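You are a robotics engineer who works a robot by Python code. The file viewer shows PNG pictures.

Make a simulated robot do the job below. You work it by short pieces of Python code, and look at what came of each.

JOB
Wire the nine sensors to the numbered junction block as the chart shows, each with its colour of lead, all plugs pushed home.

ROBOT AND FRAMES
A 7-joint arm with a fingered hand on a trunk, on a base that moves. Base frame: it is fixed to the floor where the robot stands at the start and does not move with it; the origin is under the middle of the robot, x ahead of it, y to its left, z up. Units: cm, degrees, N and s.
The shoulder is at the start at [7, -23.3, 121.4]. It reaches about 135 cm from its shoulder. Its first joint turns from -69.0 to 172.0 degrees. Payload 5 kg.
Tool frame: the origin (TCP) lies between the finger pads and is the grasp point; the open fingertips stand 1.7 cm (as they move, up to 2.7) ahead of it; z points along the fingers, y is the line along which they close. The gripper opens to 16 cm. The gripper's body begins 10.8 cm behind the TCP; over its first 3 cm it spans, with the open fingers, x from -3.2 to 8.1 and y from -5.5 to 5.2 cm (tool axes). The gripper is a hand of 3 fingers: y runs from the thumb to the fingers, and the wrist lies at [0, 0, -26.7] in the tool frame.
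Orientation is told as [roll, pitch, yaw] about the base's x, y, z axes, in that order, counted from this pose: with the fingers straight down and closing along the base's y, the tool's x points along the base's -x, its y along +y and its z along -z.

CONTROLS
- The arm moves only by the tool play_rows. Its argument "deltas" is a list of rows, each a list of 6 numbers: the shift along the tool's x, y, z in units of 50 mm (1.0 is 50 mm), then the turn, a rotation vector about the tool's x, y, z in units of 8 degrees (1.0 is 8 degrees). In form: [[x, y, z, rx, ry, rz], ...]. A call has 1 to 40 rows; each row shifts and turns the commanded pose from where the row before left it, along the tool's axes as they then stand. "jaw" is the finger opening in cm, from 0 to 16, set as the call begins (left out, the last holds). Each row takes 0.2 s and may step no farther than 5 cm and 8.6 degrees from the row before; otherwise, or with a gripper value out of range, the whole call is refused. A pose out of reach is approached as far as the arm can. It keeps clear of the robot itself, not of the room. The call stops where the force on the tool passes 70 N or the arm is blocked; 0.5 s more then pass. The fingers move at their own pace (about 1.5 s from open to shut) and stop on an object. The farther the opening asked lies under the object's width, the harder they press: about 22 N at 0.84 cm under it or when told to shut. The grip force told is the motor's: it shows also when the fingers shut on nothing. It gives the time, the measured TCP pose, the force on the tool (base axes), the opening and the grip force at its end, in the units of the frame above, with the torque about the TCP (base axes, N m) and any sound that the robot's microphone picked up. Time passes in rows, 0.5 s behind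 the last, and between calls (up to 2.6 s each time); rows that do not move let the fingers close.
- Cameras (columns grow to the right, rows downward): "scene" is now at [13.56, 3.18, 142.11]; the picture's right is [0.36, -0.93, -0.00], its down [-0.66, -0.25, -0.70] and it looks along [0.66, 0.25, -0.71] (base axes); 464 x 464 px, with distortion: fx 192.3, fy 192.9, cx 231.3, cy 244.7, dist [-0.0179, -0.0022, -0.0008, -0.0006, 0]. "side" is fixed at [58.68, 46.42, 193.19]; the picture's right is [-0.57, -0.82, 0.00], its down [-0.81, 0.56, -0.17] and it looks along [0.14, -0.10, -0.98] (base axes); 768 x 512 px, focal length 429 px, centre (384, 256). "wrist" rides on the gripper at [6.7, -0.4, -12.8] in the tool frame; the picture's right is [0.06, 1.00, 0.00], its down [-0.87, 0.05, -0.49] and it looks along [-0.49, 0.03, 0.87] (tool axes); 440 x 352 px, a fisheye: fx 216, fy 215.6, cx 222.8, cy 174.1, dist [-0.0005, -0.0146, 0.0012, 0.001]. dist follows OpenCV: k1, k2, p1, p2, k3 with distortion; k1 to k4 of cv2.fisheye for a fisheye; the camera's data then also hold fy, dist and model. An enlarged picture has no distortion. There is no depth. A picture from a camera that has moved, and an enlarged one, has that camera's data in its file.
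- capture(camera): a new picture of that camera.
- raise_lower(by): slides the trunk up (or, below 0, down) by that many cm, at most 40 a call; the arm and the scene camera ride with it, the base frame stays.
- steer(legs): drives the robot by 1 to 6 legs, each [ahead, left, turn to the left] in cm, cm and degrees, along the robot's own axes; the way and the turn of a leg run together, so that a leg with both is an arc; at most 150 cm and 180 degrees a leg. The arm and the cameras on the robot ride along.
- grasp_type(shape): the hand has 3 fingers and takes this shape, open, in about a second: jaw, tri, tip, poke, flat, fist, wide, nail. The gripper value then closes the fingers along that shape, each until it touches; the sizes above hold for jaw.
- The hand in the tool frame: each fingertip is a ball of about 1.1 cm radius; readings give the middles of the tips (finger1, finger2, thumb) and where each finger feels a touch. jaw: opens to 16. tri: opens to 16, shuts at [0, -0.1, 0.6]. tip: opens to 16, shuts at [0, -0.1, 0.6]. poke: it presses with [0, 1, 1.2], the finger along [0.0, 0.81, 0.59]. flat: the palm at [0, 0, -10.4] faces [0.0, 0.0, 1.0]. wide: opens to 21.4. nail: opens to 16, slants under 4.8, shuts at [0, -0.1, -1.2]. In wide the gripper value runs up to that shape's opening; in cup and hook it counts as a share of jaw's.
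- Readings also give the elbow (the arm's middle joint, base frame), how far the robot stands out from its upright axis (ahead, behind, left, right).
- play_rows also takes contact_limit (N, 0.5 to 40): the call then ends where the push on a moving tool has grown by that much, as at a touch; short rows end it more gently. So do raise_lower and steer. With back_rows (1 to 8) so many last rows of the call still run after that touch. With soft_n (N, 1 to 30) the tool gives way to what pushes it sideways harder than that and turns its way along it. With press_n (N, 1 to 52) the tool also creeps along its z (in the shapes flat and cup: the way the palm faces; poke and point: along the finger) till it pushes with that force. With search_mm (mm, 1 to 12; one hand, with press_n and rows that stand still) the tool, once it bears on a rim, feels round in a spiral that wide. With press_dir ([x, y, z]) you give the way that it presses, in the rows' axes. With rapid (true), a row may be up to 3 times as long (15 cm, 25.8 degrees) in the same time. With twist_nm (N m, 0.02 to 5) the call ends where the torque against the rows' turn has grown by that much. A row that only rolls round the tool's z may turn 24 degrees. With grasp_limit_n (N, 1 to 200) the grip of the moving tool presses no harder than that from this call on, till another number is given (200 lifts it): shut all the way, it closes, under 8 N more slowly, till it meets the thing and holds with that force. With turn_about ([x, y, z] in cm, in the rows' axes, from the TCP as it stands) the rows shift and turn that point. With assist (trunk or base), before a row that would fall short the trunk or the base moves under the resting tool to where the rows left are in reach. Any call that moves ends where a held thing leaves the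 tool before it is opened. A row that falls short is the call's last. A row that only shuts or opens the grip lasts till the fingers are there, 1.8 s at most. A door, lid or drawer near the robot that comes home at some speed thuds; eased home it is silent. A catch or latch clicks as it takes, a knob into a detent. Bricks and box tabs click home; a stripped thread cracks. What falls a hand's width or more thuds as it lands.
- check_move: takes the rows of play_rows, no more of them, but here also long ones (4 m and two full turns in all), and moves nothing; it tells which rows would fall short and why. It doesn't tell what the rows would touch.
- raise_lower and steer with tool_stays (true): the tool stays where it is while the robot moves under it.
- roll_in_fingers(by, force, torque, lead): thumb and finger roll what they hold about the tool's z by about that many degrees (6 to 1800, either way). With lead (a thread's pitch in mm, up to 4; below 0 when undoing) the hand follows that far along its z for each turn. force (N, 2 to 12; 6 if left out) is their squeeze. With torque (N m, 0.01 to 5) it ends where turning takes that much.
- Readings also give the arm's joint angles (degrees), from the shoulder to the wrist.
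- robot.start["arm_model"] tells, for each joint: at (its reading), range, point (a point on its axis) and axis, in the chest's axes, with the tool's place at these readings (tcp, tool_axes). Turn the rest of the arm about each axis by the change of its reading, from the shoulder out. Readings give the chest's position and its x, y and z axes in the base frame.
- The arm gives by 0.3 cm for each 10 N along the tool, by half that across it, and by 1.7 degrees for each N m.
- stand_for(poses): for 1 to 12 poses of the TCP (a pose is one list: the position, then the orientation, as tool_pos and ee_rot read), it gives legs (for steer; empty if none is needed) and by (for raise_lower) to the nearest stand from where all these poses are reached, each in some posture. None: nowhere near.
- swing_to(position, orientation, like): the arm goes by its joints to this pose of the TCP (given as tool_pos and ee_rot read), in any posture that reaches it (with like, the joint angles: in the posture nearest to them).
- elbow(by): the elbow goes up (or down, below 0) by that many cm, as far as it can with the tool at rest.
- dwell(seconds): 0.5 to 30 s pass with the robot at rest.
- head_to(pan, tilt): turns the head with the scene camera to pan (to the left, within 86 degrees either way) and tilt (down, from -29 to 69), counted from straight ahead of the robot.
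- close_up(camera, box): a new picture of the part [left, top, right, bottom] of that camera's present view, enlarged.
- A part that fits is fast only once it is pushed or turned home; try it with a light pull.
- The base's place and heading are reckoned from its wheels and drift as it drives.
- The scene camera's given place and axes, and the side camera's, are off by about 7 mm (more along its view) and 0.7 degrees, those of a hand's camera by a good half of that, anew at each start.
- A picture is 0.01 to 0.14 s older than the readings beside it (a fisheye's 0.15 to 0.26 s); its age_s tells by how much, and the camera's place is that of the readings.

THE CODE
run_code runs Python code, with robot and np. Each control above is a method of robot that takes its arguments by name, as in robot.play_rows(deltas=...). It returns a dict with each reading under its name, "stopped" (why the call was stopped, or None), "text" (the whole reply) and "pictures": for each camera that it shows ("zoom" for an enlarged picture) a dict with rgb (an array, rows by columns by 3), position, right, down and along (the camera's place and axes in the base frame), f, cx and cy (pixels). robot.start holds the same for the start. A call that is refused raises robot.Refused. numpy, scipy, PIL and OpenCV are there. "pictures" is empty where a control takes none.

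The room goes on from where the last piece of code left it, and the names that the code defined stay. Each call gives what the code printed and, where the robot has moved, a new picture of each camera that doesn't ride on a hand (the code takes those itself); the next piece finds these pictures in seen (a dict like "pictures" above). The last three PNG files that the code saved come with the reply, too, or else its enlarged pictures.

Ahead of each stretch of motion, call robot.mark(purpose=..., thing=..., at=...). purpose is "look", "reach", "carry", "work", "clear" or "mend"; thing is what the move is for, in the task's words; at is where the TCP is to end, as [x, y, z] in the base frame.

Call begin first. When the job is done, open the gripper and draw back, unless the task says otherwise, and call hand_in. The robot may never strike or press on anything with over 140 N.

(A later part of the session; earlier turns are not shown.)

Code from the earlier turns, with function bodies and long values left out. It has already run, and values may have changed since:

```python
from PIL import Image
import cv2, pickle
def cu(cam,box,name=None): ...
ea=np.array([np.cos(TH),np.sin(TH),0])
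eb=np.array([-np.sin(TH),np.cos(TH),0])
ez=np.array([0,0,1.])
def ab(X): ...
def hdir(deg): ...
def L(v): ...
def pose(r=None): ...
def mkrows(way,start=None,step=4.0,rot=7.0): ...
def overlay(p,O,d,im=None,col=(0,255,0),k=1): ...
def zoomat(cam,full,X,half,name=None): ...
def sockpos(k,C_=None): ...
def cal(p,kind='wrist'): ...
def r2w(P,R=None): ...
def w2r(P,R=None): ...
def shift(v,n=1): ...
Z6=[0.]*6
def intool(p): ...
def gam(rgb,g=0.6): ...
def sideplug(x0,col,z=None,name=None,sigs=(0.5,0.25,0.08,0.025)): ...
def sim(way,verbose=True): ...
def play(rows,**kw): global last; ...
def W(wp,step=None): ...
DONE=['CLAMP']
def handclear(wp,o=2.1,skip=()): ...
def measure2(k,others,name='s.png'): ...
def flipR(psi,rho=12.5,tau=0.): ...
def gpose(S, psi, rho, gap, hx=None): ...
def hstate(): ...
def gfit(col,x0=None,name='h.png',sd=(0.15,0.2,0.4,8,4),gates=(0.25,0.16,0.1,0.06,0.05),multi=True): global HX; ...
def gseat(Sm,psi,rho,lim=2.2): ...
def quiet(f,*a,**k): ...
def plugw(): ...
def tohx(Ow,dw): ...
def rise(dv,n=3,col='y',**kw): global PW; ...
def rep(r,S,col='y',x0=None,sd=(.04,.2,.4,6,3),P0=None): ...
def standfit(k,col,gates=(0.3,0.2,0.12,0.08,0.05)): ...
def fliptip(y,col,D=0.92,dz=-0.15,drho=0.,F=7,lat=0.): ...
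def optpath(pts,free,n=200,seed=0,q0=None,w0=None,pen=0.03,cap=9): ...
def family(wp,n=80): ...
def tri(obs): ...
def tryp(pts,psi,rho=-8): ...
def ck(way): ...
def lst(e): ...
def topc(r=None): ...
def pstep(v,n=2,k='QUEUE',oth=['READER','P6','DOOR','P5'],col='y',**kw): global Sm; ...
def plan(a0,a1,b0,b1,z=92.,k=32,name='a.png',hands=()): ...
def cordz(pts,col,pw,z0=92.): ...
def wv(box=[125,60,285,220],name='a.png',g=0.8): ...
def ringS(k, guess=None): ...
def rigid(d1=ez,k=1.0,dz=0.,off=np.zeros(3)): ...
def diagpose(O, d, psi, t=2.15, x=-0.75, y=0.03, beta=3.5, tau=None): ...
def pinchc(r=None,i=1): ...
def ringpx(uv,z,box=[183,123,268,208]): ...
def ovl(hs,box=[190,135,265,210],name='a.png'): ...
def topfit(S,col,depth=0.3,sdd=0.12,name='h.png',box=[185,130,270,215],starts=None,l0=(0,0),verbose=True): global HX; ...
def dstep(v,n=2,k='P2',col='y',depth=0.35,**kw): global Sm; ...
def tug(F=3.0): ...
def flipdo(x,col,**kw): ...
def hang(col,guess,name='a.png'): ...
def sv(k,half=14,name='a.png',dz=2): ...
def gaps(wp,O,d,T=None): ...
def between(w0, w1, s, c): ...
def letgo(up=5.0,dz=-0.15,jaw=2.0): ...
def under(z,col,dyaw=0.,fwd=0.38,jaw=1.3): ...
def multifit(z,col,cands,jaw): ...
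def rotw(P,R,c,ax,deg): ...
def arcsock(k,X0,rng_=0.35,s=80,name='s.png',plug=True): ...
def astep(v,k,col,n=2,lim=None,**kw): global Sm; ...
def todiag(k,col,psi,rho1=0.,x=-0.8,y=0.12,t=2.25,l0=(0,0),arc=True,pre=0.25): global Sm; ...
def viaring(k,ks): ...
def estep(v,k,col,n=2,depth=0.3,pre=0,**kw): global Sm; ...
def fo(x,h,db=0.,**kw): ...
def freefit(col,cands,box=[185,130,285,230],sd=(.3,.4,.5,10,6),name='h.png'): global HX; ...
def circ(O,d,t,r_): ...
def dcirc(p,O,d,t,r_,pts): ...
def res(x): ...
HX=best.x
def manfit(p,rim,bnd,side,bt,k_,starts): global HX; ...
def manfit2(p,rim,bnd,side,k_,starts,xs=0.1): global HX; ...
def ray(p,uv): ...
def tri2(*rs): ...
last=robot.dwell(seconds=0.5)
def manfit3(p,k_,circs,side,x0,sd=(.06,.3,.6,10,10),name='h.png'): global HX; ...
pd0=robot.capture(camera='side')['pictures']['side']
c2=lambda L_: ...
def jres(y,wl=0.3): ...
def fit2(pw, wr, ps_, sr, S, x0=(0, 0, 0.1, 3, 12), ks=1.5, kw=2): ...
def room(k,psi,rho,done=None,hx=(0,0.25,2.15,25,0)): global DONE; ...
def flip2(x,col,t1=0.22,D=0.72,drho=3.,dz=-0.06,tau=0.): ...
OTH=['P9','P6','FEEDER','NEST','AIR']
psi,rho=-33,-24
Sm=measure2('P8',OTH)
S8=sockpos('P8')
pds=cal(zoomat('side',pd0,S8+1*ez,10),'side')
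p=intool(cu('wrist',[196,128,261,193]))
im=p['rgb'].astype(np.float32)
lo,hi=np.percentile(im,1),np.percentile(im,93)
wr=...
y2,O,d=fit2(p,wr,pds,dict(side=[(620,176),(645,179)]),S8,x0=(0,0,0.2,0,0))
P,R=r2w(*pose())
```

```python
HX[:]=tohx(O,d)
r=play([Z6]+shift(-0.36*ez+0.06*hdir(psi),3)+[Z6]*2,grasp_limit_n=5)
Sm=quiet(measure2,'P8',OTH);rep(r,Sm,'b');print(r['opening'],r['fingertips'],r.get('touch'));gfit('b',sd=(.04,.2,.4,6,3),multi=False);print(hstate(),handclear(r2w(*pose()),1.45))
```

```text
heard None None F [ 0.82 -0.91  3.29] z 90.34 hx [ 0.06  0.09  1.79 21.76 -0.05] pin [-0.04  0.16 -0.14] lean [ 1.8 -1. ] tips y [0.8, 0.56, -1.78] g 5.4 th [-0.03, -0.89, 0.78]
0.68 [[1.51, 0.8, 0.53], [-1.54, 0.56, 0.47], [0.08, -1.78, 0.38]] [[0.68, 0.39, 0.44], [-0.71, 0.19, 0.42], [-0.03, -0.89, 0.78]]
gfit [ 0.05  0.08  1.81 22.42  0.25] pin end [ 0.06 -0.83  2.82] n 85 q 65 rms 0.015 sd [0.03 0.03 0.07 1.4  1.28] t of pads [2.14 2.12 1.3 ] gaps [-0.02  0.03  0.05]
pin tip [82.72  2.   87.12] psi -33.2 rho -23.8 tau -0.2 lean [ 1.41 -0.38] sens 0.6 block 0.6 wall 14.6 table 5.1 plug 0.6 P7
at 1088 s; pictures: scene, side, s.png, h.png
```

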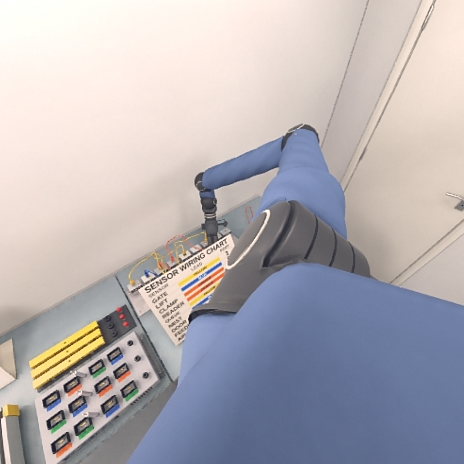

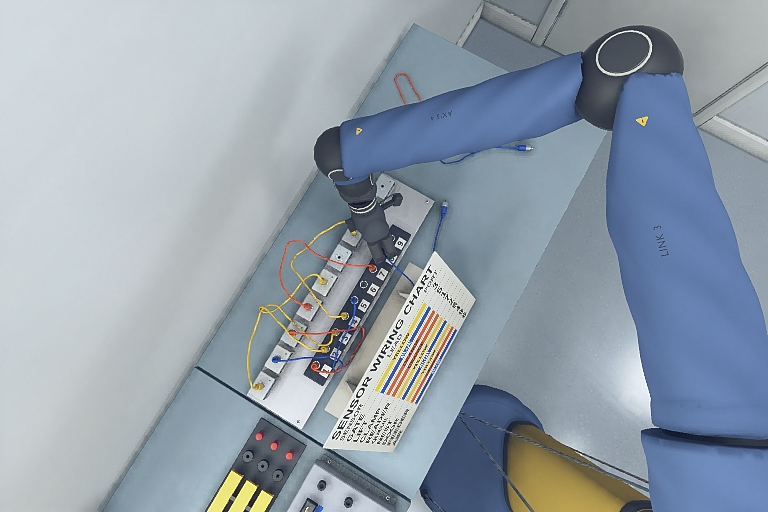

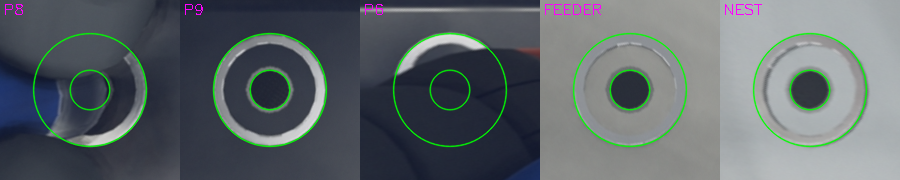

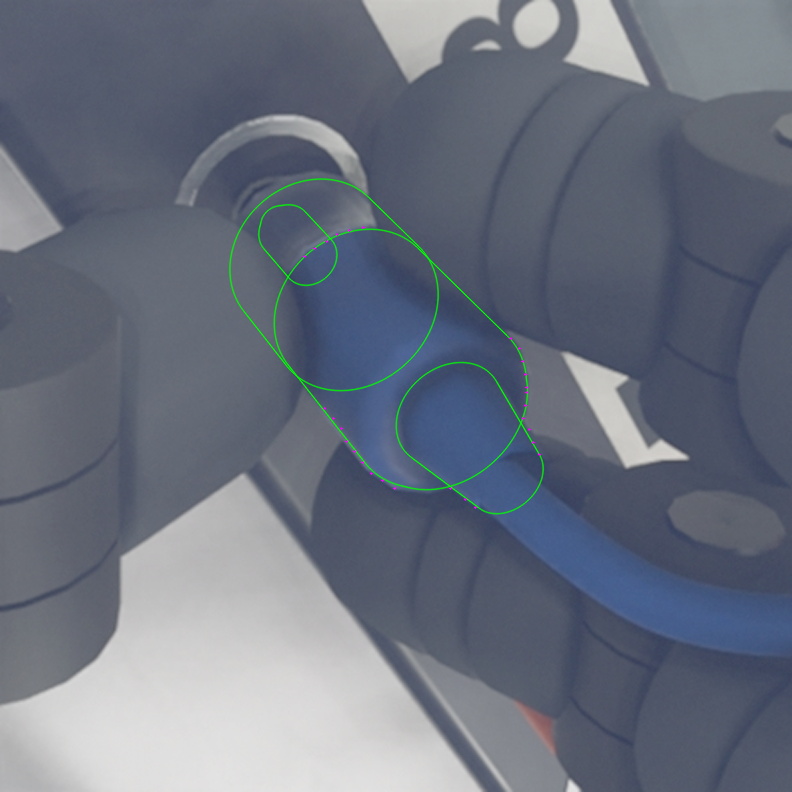

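```python
r=play(shift(-0.05*ez-0.12*eb+0.05*ea,1)+shift(-0.27*ez-0.06*eb,2)+[Z6]*2)
Sm=quiet(measure2,'P8',OTH);rep(r,Sm,'b');print(r['opening'],r['fingertips'],r.get('touch'));gfit('b',sd=(.04,.2,.4,6,3),multi=False);print(hstate(),handclear(r2w(*pose()),1.45))
```

```text
heard None None F [ 1.49 -0.88  4.94] z 90.15 hx [ 0.03  0.17  1.61 20.2  -1.72] pin [-0.04  0.08 -0.23] lean [ 2.3 -3.3] tips y [0.8, 0.56, -1.79] g 5.3 th [-0.01, -0.79, 0.69]
0.68 [[1.51, 0.8, 0.53], [-1.54, 0.56, 0.47], [-0.08, -1.79, 0.27]] [[0.73, 0.45, 0.39], [-0.65, 0.14, 0.44], [-0.01, -0.79, 0.69]]
gfit [ 0.04  0.15  1.57 20.25 -2.06] pin end [-0.04 -0.6   2.64] n 89 q 68 rms 0.017 sd [0.03 0.03 0.08 1.22 1.19] t of pads [1.91 1.78 1.21] gaps [-0.04  0.01  0.18]
pin tip [82.56  2.04 87.2 ] psi -33.2 rho -23.9 tau -0.2 lean [ 2.04 -3.55] sens 0.5 block 0.4 wall 14.7 table 4.9 plug 0.7 P7
at 1089 s; pictures: scene, side, s.png, h.png
```

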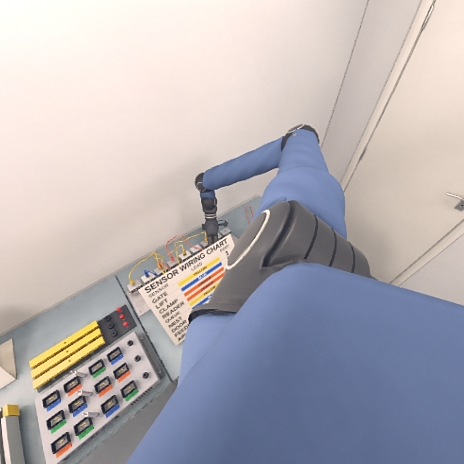

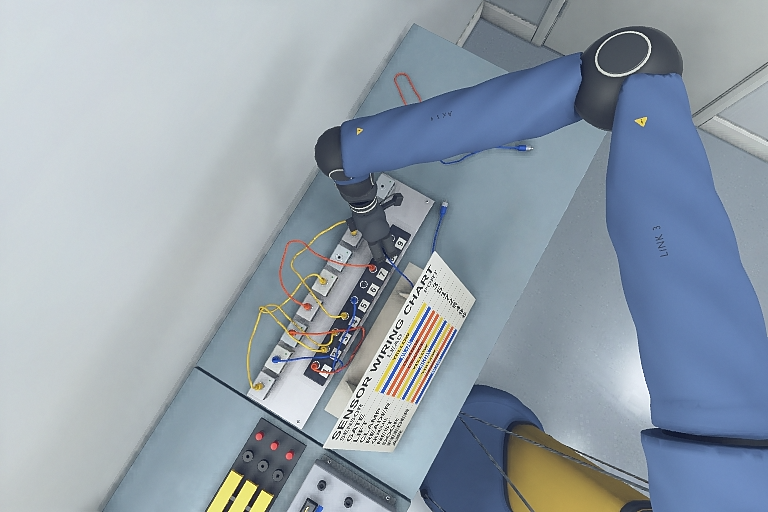

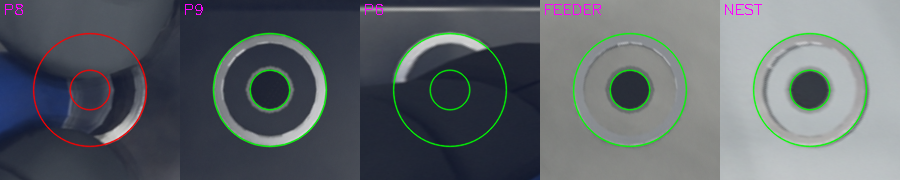

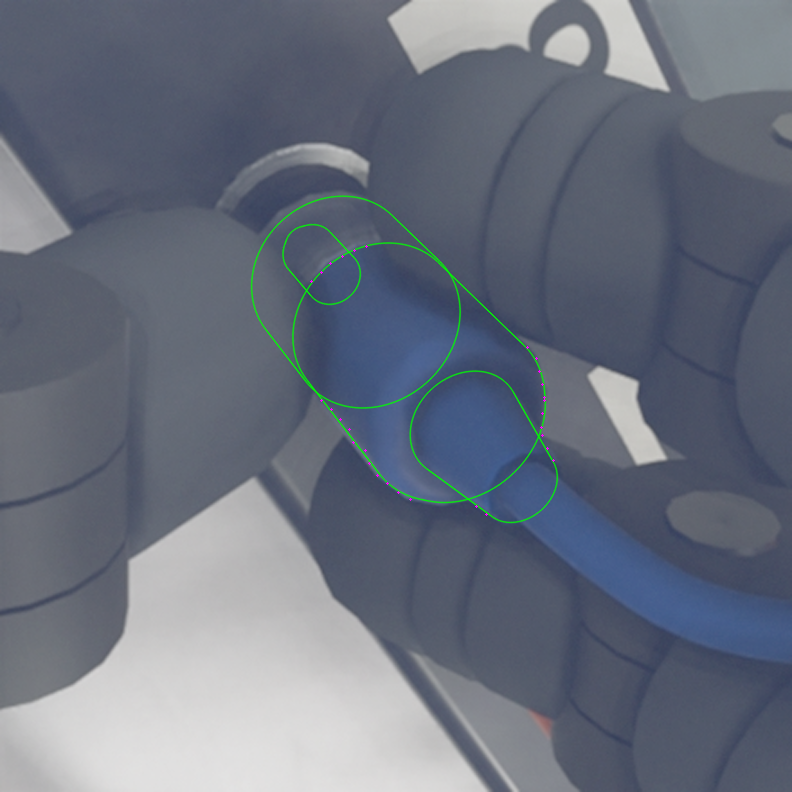

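```python
w=rigid(k=0.9,dz=-0.2,off=0.05*hdir(psi))
r=play(mkrows([W(w,0.1)],rot=1.5)+[Z6]*2,grasp_limit_n=6.5)
Sm=quiet(measure2,'P8',OTH);rep(r,Sm,'b');print(r['opening'],r['fingertips'],r.get('touch'));gfit('b',sd=(.04,.2,.4,6,3),multi=False);print(hstate(),handclear(r2w(*pose()),1.45))
```

```text
heard None None F [ 1.05 -0.43  4.21] z 89.86 hx [ 0.05  0.28  1.56 20.41 -0.28] pin [-0.1  -0.   -0.41] lean [1. 1.] tips y [0.62, 0.45, -1.53] g 6.5 th [-0.01, -0.72, 0.59]
0.68 [[1.5, 0.62, 0.46], [-1.53, 0.45, 0.43], [-0.01, -1.53, 0.29]] [[0.64, 0.53, 0.41], [-0.7, 0.28, 0.57], [-0.01, -0.72, 0.59]]
gfit [ 0.03  0.24  1.43 20.17 -1.82] pin end [-0.04 -0.46  2.51] n 72 q 47 rms 0.020 sd [0.03 0.03 0.08 1.51 1.46] t of pads [1.74 1.61 1.11] gaps [-0.11 -0.04  0.01]
pin tip [82.67  2.12 87.05] psi -33.7 rho -20.7 tau -1.7 lean [ 0.38 -0.39] sens 0.5 block 0.2 wall 15.4 table 4.8 plug 0.4 P7
at 1090 s; pictures: scene, side, s.png, h.png
```

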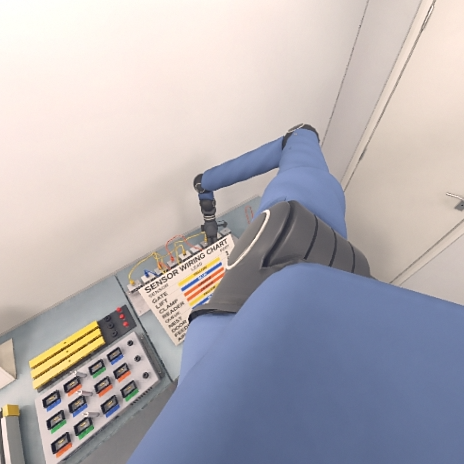

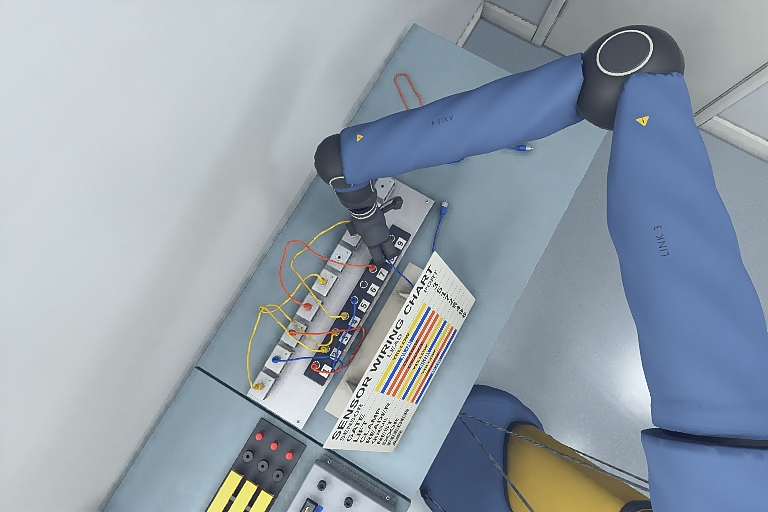

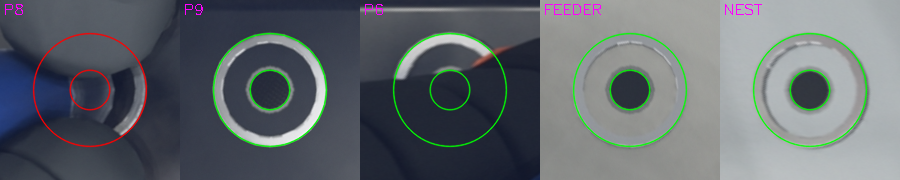

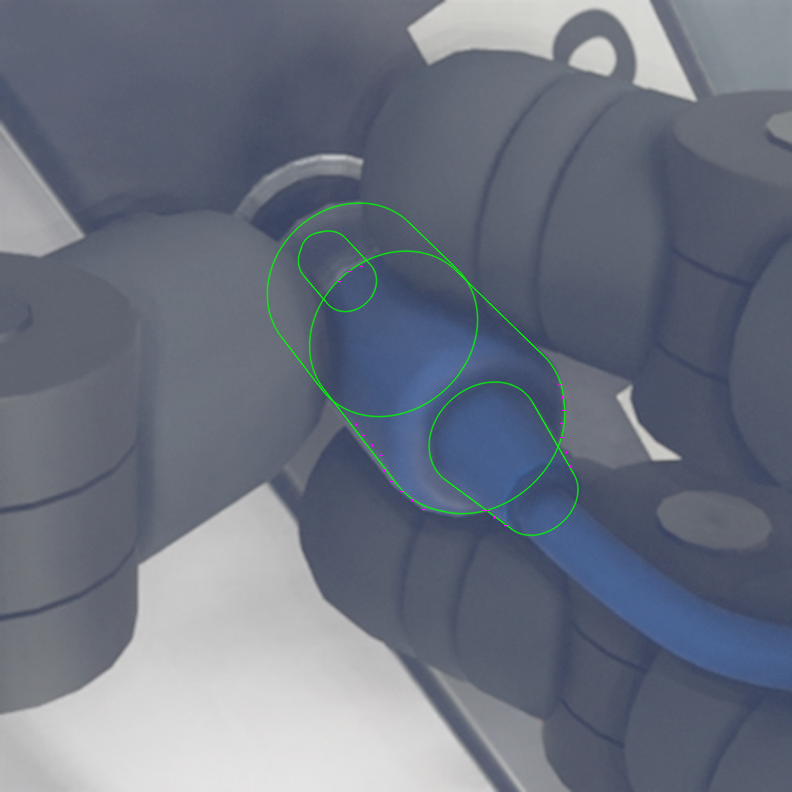

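```python
r=play([Z6]*3,jaw=1.45,grasp_limit_n=6);print(r['opening'],r['fingertips'],r.get('touch'),r.get('mean force'),r.get('heard'))
Sm=quiet(measure2,'P8',OTH);print(ab(Sm-S8));x_=topfit(Sm,'b',depth=0.3,sdd=0.15,starts=[(a,b) for a in (-16,-8,0,6) for b in (-6,2,10)]);O,d=plugw();print(gaps(r2w(*pose()),O,d))
w0=r2w(*pose());c=O+2.25*d
for ps in (-25,-33,-40,-48):
    R1=flipR(ps,0,0);w1=(c-R1@np.array([-0.8,0.12,0.55]),R1);w0_=(w0[0]+0.25*ez,w0[1])
    print(ps,[gaps(between(w0_,w1,s,c),O,d)[0] for s in np.linspace(0,1,5)],handclear(w1,1.45),np.round(sim([w1],False),1))
```

```text
1.49 [[1.49, 1.85, 0.64], [-1.5, 1.77, 0.57], [0.0, -1.88, 0.46]] [None, None, [-0.4, -2.22, 1.99]] [0.11, 0.03, 1.2] None
[-0.28  0.25  0.02]
topfit lean [-3.7  5. ] depth 0.34 pin off [0.   0.03] q 133 hx [ 0.    0.43  1.53 26.5   0.52]
(array([0.34, 0.28, 0.35]), array([2.11, 2.17, 0.63]))
-25 [array([0.33, 0.26, 0.38]), array([0.55, 0.17, 0.41]), array([0.77, 0.13, 0.41]), array([1.01, 0.12, 0.4 ]), array([1.24, 0.15, 0.37])] sens 3.3 block 1.8 wall 22.2 table 5.2 plug 1.4 P7 [18.5  5.1 15.3  0. ]
-33 [array([0.33, 0.26, 0.38]), array([0.55, 0.17, 0.41]), array([0.77, 0.13, 0.41]), array([1.01, 0.12, 0.4 ]), array([1.24, 0.15, 0.37])] sens 3.6 block 1.8 wall 22.7 table 5.2 plug 1.2 P7 [19.   5.  15.4  0. ]
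-40 [array([0.33, 0.26, 0.38]), array([0.55, 0.17, 0.41]), array([0.77, 0.13, 0.41]), array([1.  , 0.12, 0.4 ]), array([1.24, 0.15, 0.37])] sens 3.9 block 1.8 wall 23.2 table 5.2 plug 1.0 P7 [19.5  4.9 15.5  0. ]
-48 [array([0.33, 0.26, 0.38]), array([0.55, 0.17, 0.41]), array([0.77, 0.13, 0.41]), array([1.  , 0.12, 0.4 ]), array([1.24, 0.15, 0.37])] sens 4.3 block 1.8 wall 23.9 table 5.2 plug 0.7 P7 [18.5  4.8 14.8  0. ]
at 1092 s; pictures: scene, side, s.png, h.png
```

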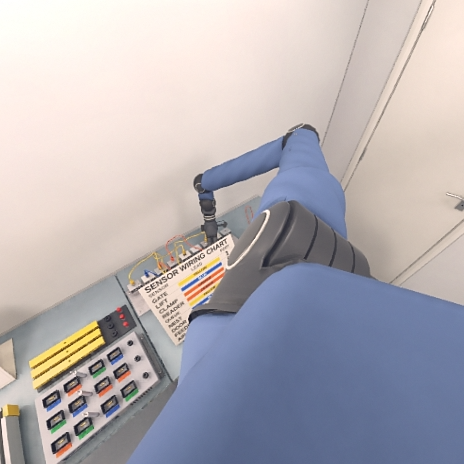

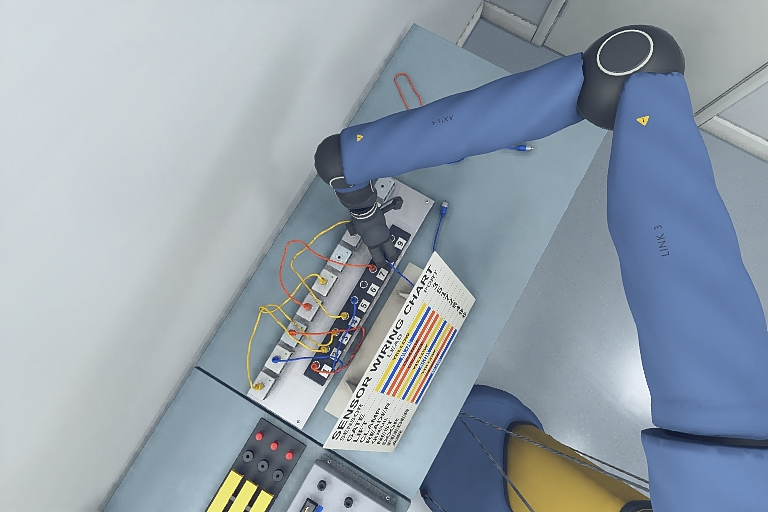

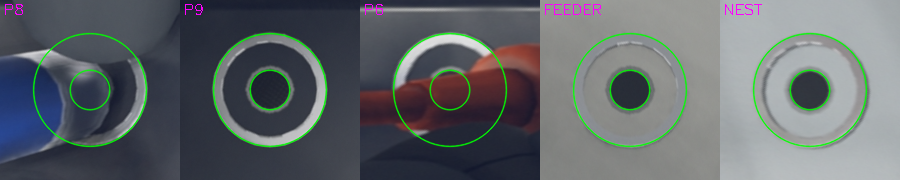

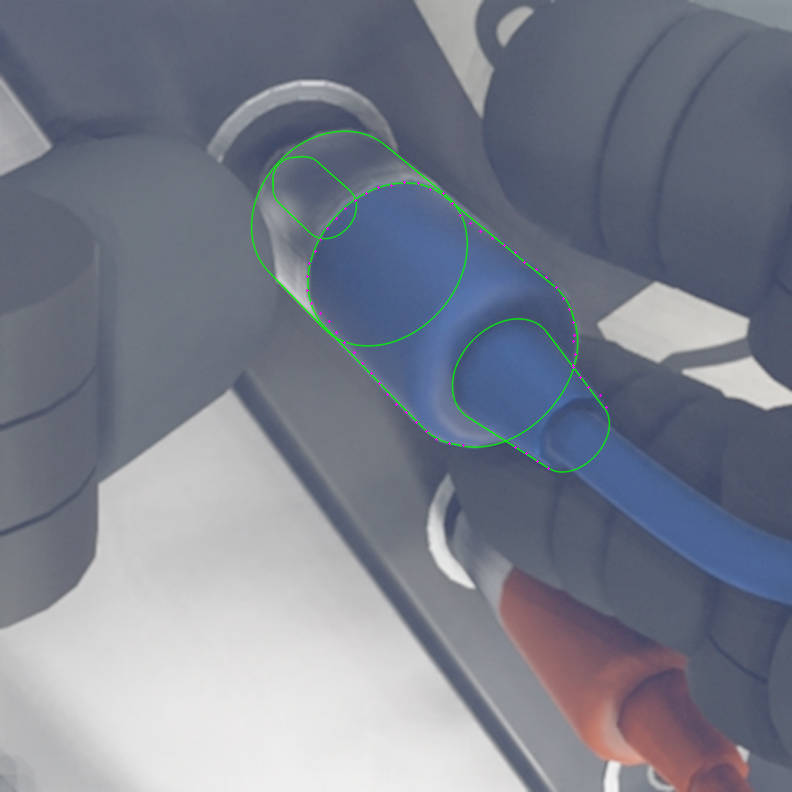

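```python
OTH=['P9','FEEDER','NEST']
x_=todiag('P8','b',-33,arc=False,l0=(-4,5),y=0.05)
```

```text
gaps [0.26, 0.2, 0.16, 0.15, 0.17, 0.22] sens 3.6 block 1.8 wall 22.7 table 5.2 plug 1.2 P7
    [82.  2. 91.] [ 25.  93. -61. 113. -56. -11. -12.] m 19 chart 4.9 wall 15.4
t 1093.0 stopped: None
  tool_pos [74.07, 35.02, 90.69] | ee_rot [0.0, 0.2, 81.8] | ft_force [-0.4, 0.6, -0.1] | torque [0.04, 0.02, 0.01] | opening 1.37 | grip_force 0.1 | fingertips [[1.49, 1.85, 0.64], [-1.5, 1.77, 0.57], [0.0, -1.88, 0.46]] | joint angles [24.6, 92.7, -60.5, 112.8, -55.8, -11.2, -11.9] | elbow [63.85, 1.45, 151.54]
  * joints allow a turn about the tool's z of [180.0, -160.0]
   pinch ab [82.59  2.16 90.16] psi -147.6 tilt 0.2 roll -2.8 elbow ab [ 59. -25. 152.] chart 4.7 wall 22.1
topfit lean [-2.1  6.3] depth 0.44 pin off [-0.05  0.04] q 117 hx [-0.82  0.05  2.29  5.2   3.88]
(array([1.3 , 0.21, 0.32]), array([2.25, 2.52, 2.2 ])) None
at 1093 s; pictures: scene, side, s.png, h.png
```

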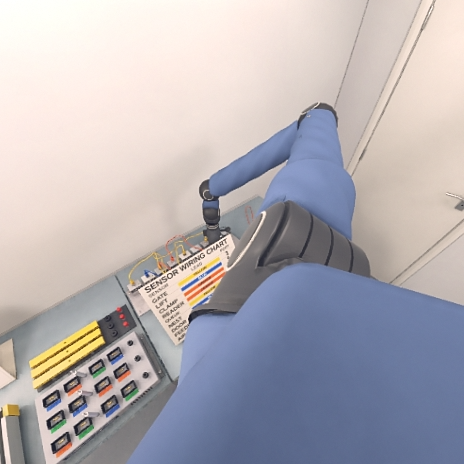

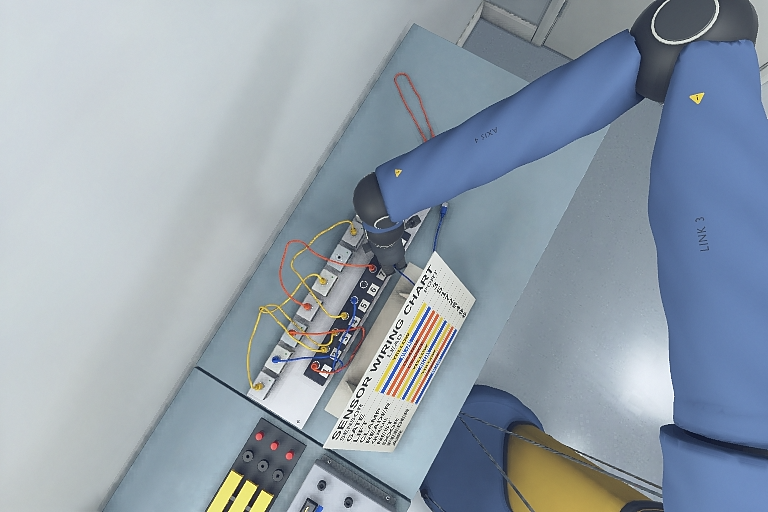

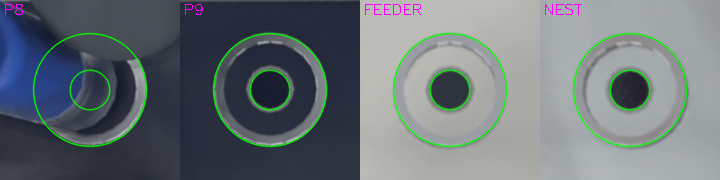

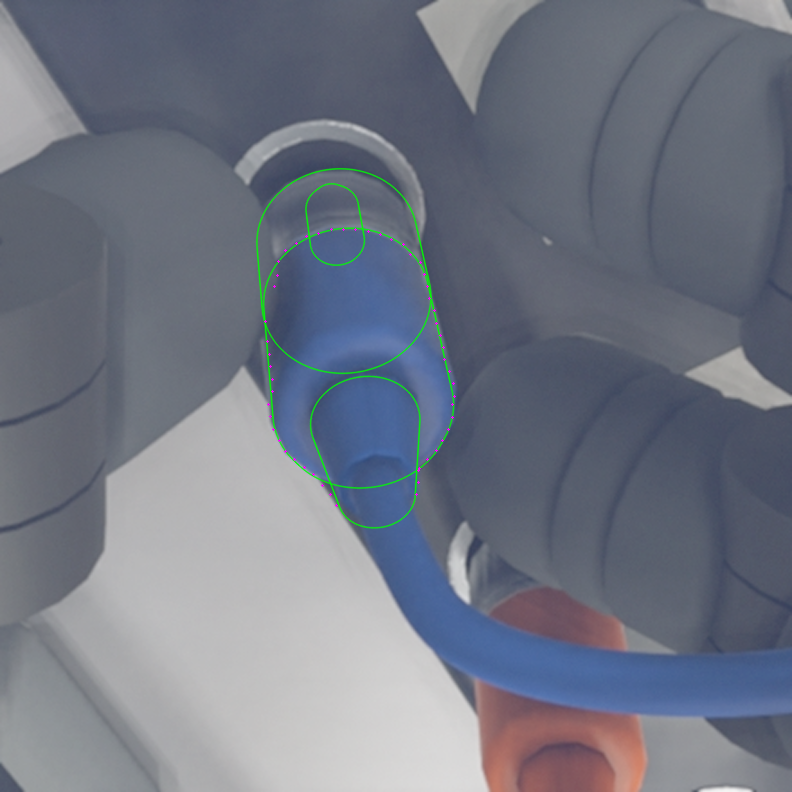

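```python
P,R=pose();r=play(shift(R@np.array([-0.04,-0.15,0.12]),1)+[Z6]*4,jaw=0,grasp_limit_n=6);print(r['opening'],r['grip_force'],r['fingertips'],r.get('touch'),ab(np.array(r['mean force'])))
Sm=quiet(measure2,'P8',OTH);x_=topfit(Sm,'b',depth=0.35,sdd=0.15)
```

```text
0.59 5.7 [[1.57, 0.55, 0.39], [-1.5, 1.53, 0.62], [0.02, -1.43, 0.38]] [None, [-1.07, 0.98, 0.51], [-0.31, -0.47, 0.64]] [ 0.24 -0.28  0.45]
topfit lean [-5.1  7.6] depth 0.44 pin off [-0.02  0.01] q 72 hx [-0.84  0.29  2.11  8.33  3.36]
at 1094 s; pictures: scene, side, s.png, h.png
```

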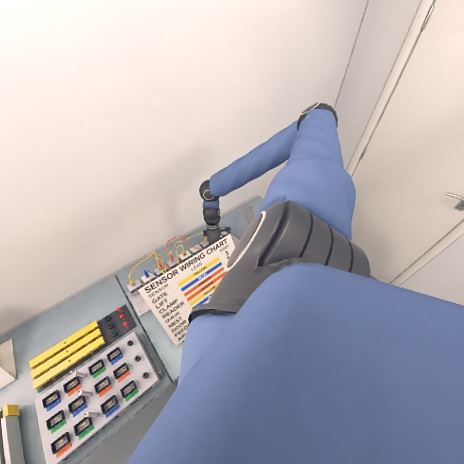

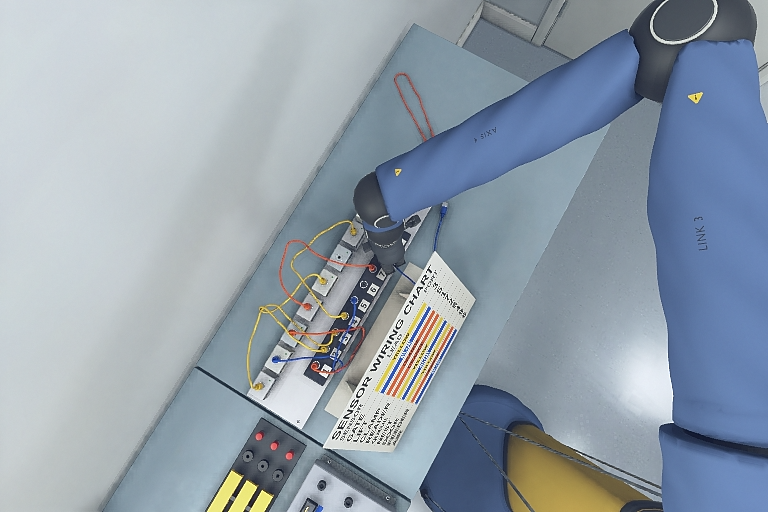

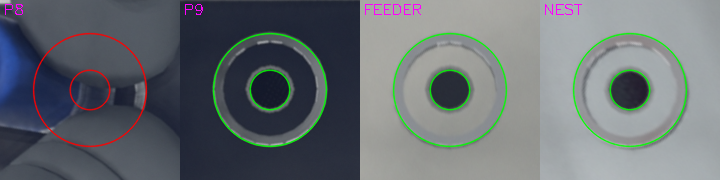

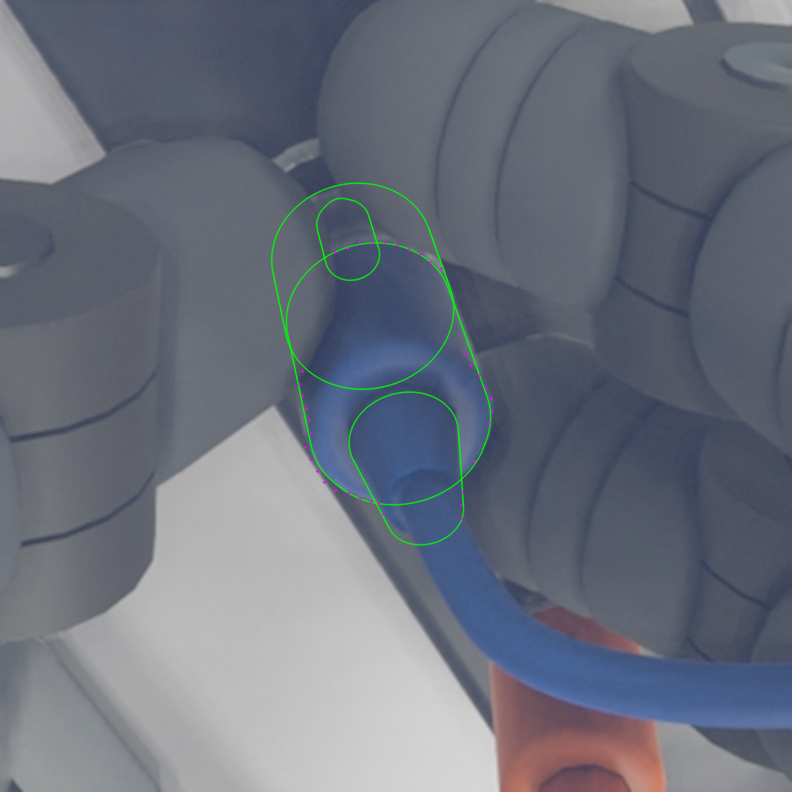

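```python
P,R=r2w(*pose());w=rigid(k=0.8,off=R@np.array([0,-0.13,0]));print(np.round(sim([w],False),1),handclear(w,0.5))
r=play(mkrows([W(w,0.2)],rot=2)+[Z6]*2,grasp_limit_n=16);print(r['opening'],r['grip_force'],r['fingertips'],r.get('touch'),ab(np.array(r['mean force'])),r.get('heard'))
Sm=quiet(measure2,'P8',OTH);x_=topfit(Sm,'b',depth=0.35,sdd=0.15)
```

```text
[30.   6.7 20.1  0. ] sens 2.9 block 1.2 wall 22.2 table 5.0 plug 1.4 P7
0.26 8.1 [[1.54, 0.14, 0.34], [-1.48, 1.75, 0.66], [0.0, -1.25, 0.38]] [None, [-1.06, 1.04, 0.53], [-0.17, -0.42, 0.56]] [-0.34  0.7  -0.21] None
topfit lean [-3.2  1. ] depth 0.26 pin off [0.   0.03] q 59 hx [-0.77  0.42  2.02 10.04  1.89]
at 1096 s; pictures: scene, side, s.png, h.png
```

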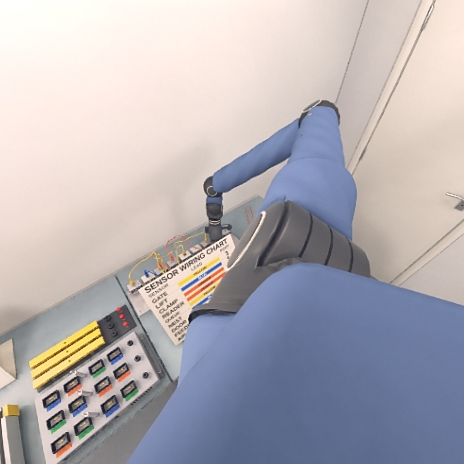

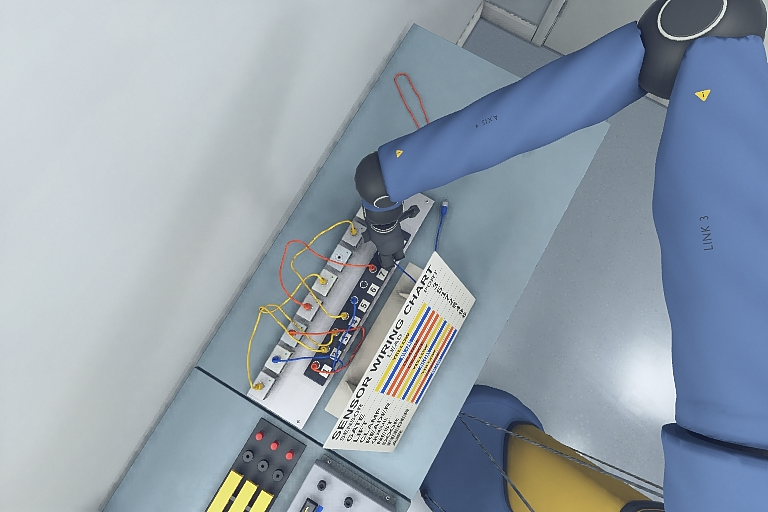

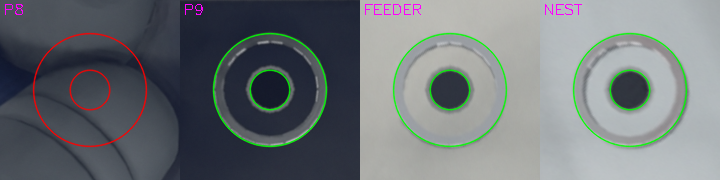

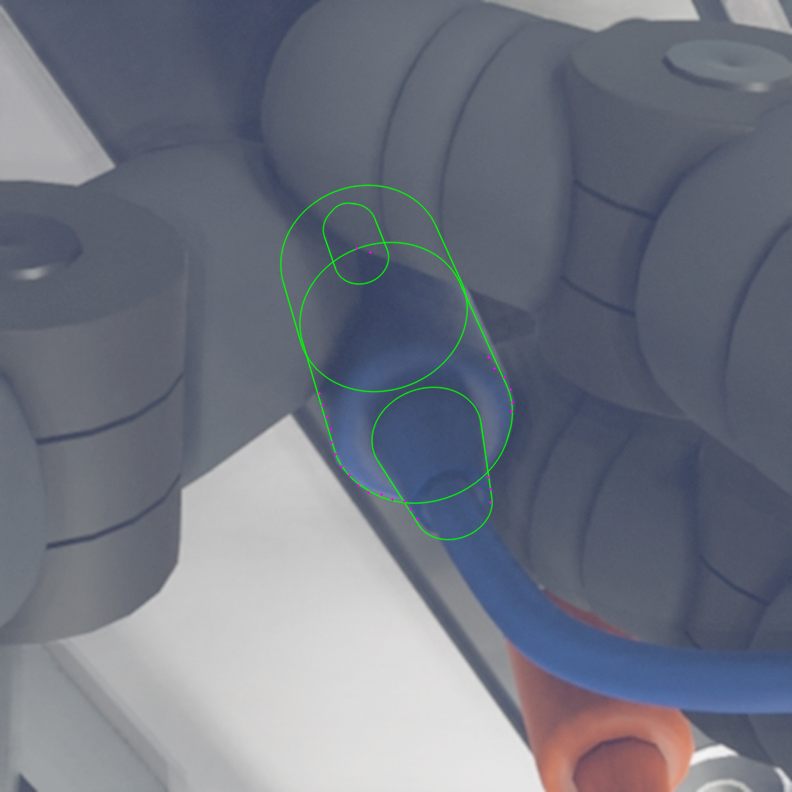

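```python
w=rigid(k=0.8,dz=-0.7,off=0.05*hdir(psi));P0=pose()[0].copy()
r=play(mkrows([W(w,0.2)],rot=2)+[Z6]*2,jaw=0,grasp_limit_n=16);print(r['opening'],r['grip_force'],r['fingertips'],r.get('touch'),ab(np.array(r['mean force'])),r.get('heard'),P0[2]-pose()[0][2])
Sm=quiet(measure2,'P8',OTH);x_=topfit(Sm,'b',depth=0.45,sdd=0.15)
```

```text
0.34 16.0 [[1.49, 0.05, 0.26], [-1.52, 1.77, 0.45], [-0.01, -0.94, 0.32]] [None, [-1.08, 1.14, 0.5], [-0.07, -0.25, 0.38]] [0.33 0.77 9.45] None 0.5
topfit lean [-1.6 -3.8] depth 0.32 pin off [0.02 0.04] q 47 hx [-0.69  0.53  1.63  8.54 -2.11]
at 1098 s; pictures: scene, side, s.png, h.png
```

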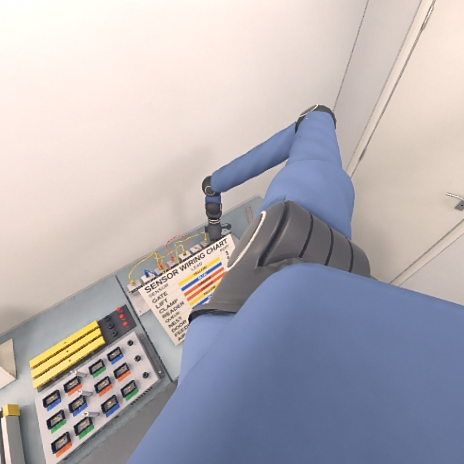

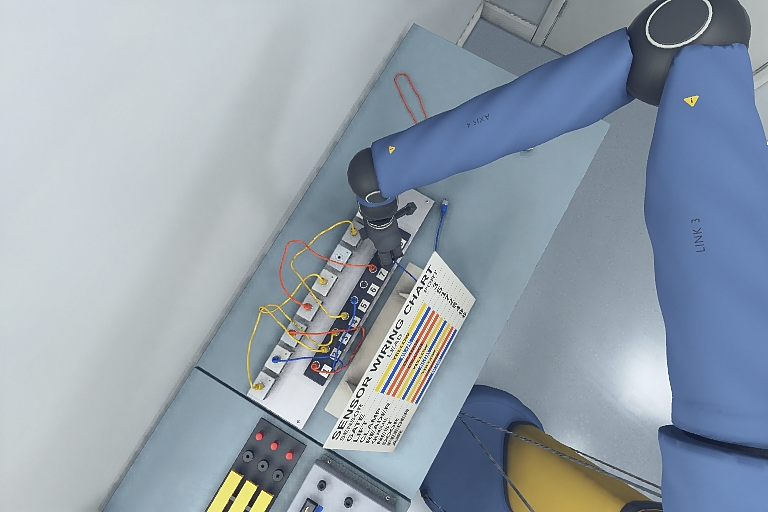

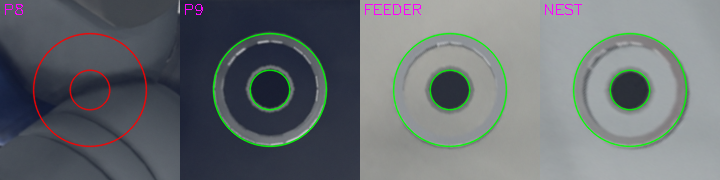

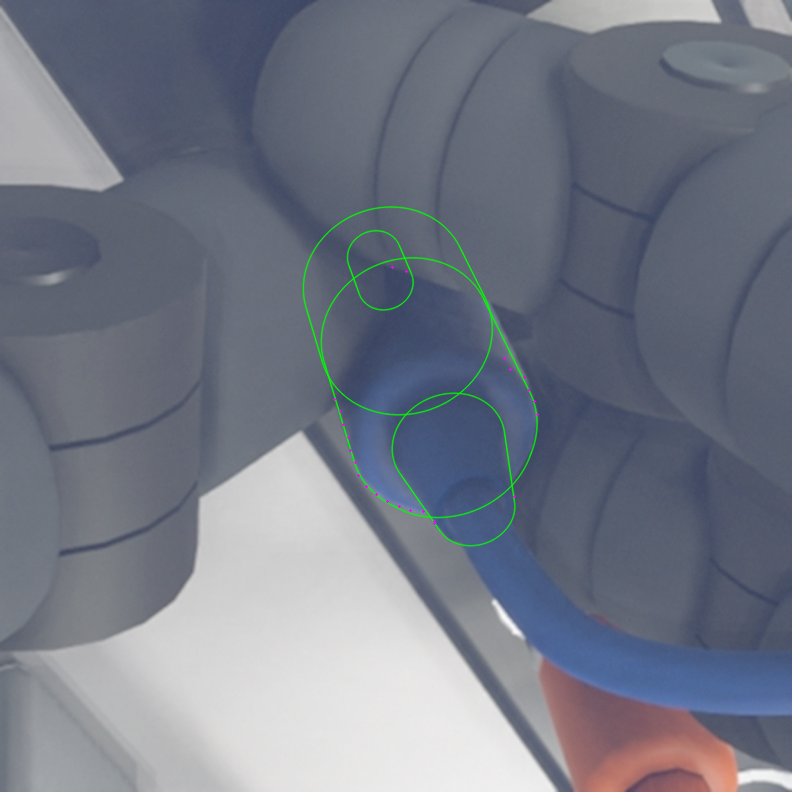

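```python
print(handclear((r2w(*pose())[0]-0.5*ez,r2w(*pose())[1]),0.3))
x_=dstep(-0.5*ez+0.02*ea+0.05*eb,3,k='P8',col='b',depth=0.7)
```

```text
sens 1.9 block 0.3 wall 21.0 table 4.1 plug 1.3 P7
heard snap None F [ 1.37  0.57 10.96] down 0.33 z 89.64 [None, [-1.08, 1.06, 0.5], [-0.1, -0.31, 0.43]] [0.05, 1.77, -0.94] 16.4
topfit lean [-1.8 -3.4] depth 0.72 pin off [0.03 0.04] q 60 hx [-0.68  0.52  1.57  8.85 -1.99]
at 1099 s; pictures: scene, side, s.png, h.png
```

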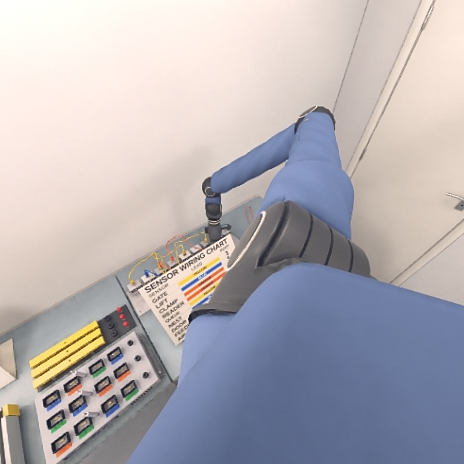

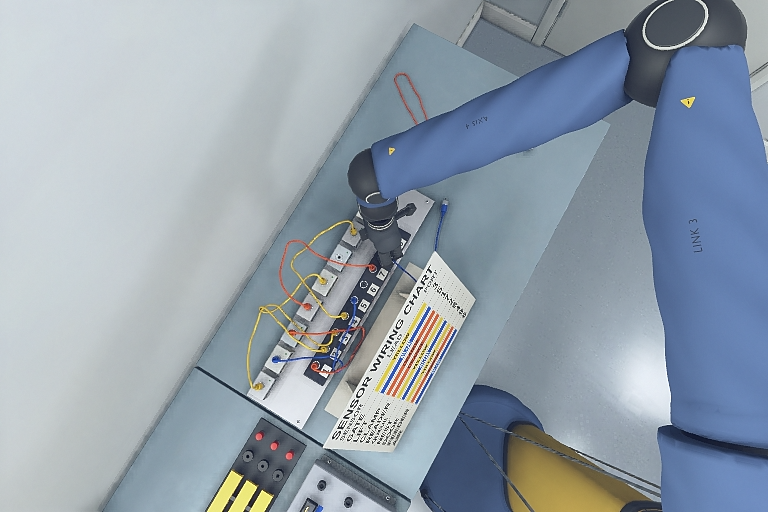

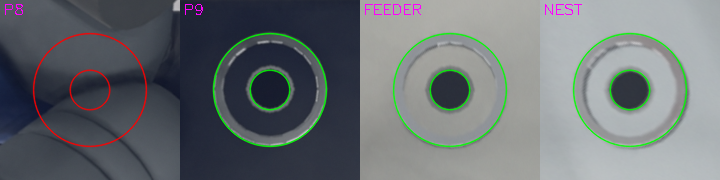

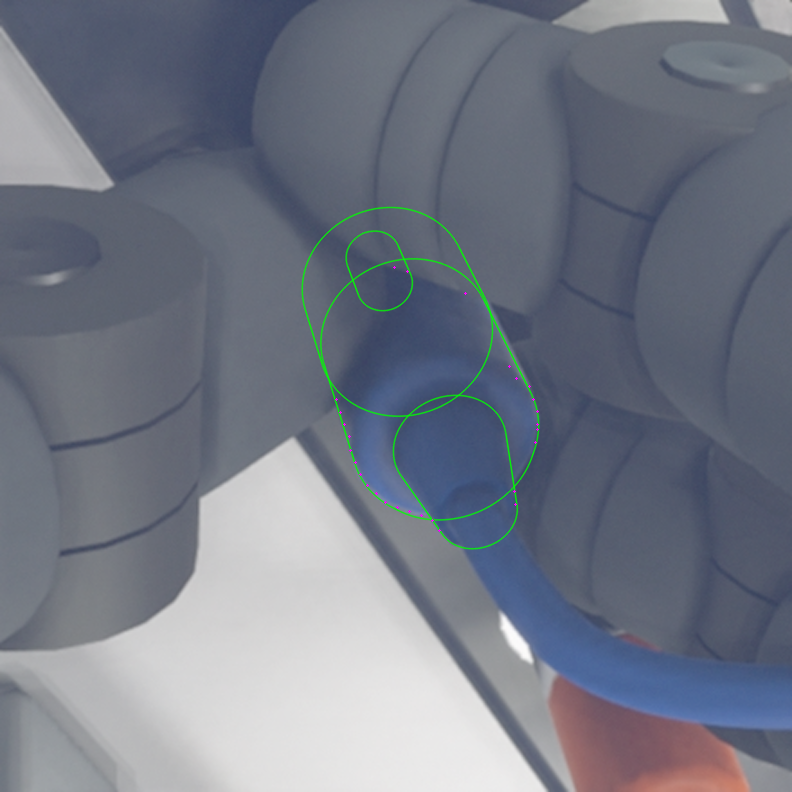

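```python
r=play(shift(0.88*ez,4)+[Z6]*2);print(r.get('heard'),ab(np.array(r['mean force'])),r2w(*pose())[0][2],r.get('touch'))
plan(60,95,-24,8,84.7,26,'a.png')
```

```text
None [ 0.9   0.73 -0.33] 89.86 [None, [-1.16, 0.95, 0.6], [-0.13, -0.28, 0.59]]
at 1101 s; pictures: scene, side, a.png
```

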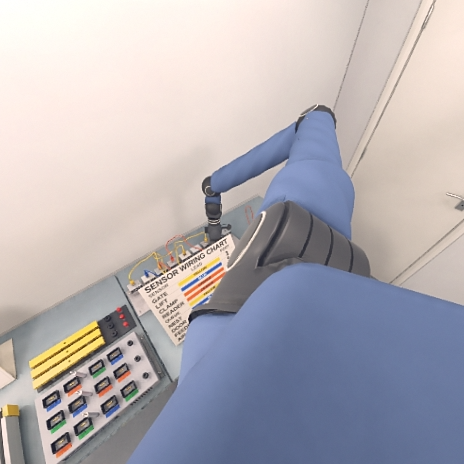

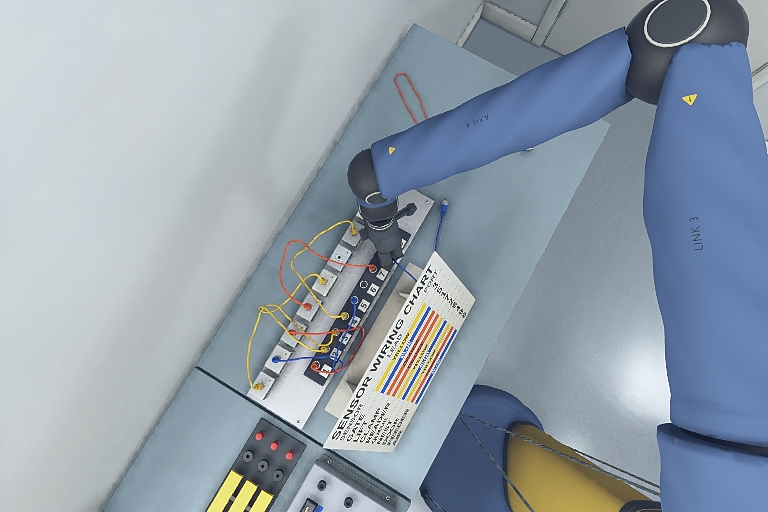

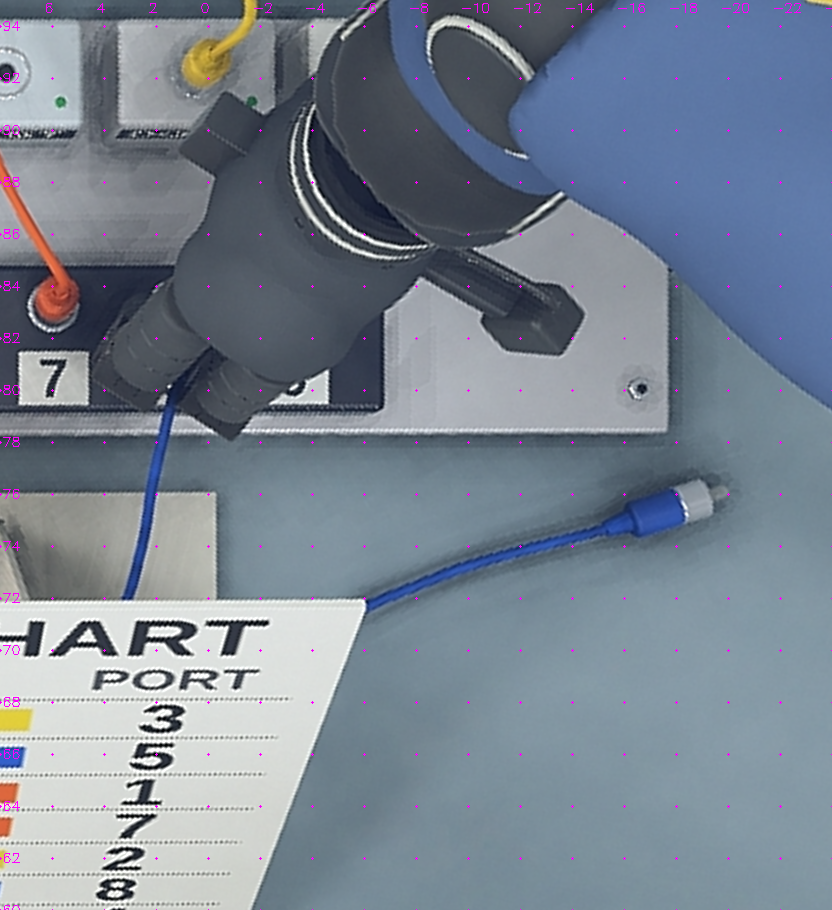

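```python
r=play(shift(0.22*ez,2)+[Z6]*2);F=ab(np.array(r['mean force']));print(r.get('heard'),F,r2w(*pose())[0][2],r.get('touch'))
if F[2]<-2:
    DONE.append('P8');robot.mark(purpose='clear',thing="blue plug in port 8",at=[float(v) for v in pose()[0]+9*ez]);letgo(up=9)
    Image.fromarray(standfit('P8','b')).save('a.png')
    b2=sideplug(np.array([76,-19.2,-75.]),'b',name='b.png')
    p=robot.capture(camera='wrist')['pictures']['wrist'];Image.fromarray(gam(p['rgb'],0.7)).resize((880,704),Image.LANCZOS).save('c.png')
```

```text
None [0.75 0.21 0.21] 90.27 [None, [-1.02, 0.99, 0.62], [-0.22, -0.3, 0.66]]
at 1102 s; pictures: scene, side
```

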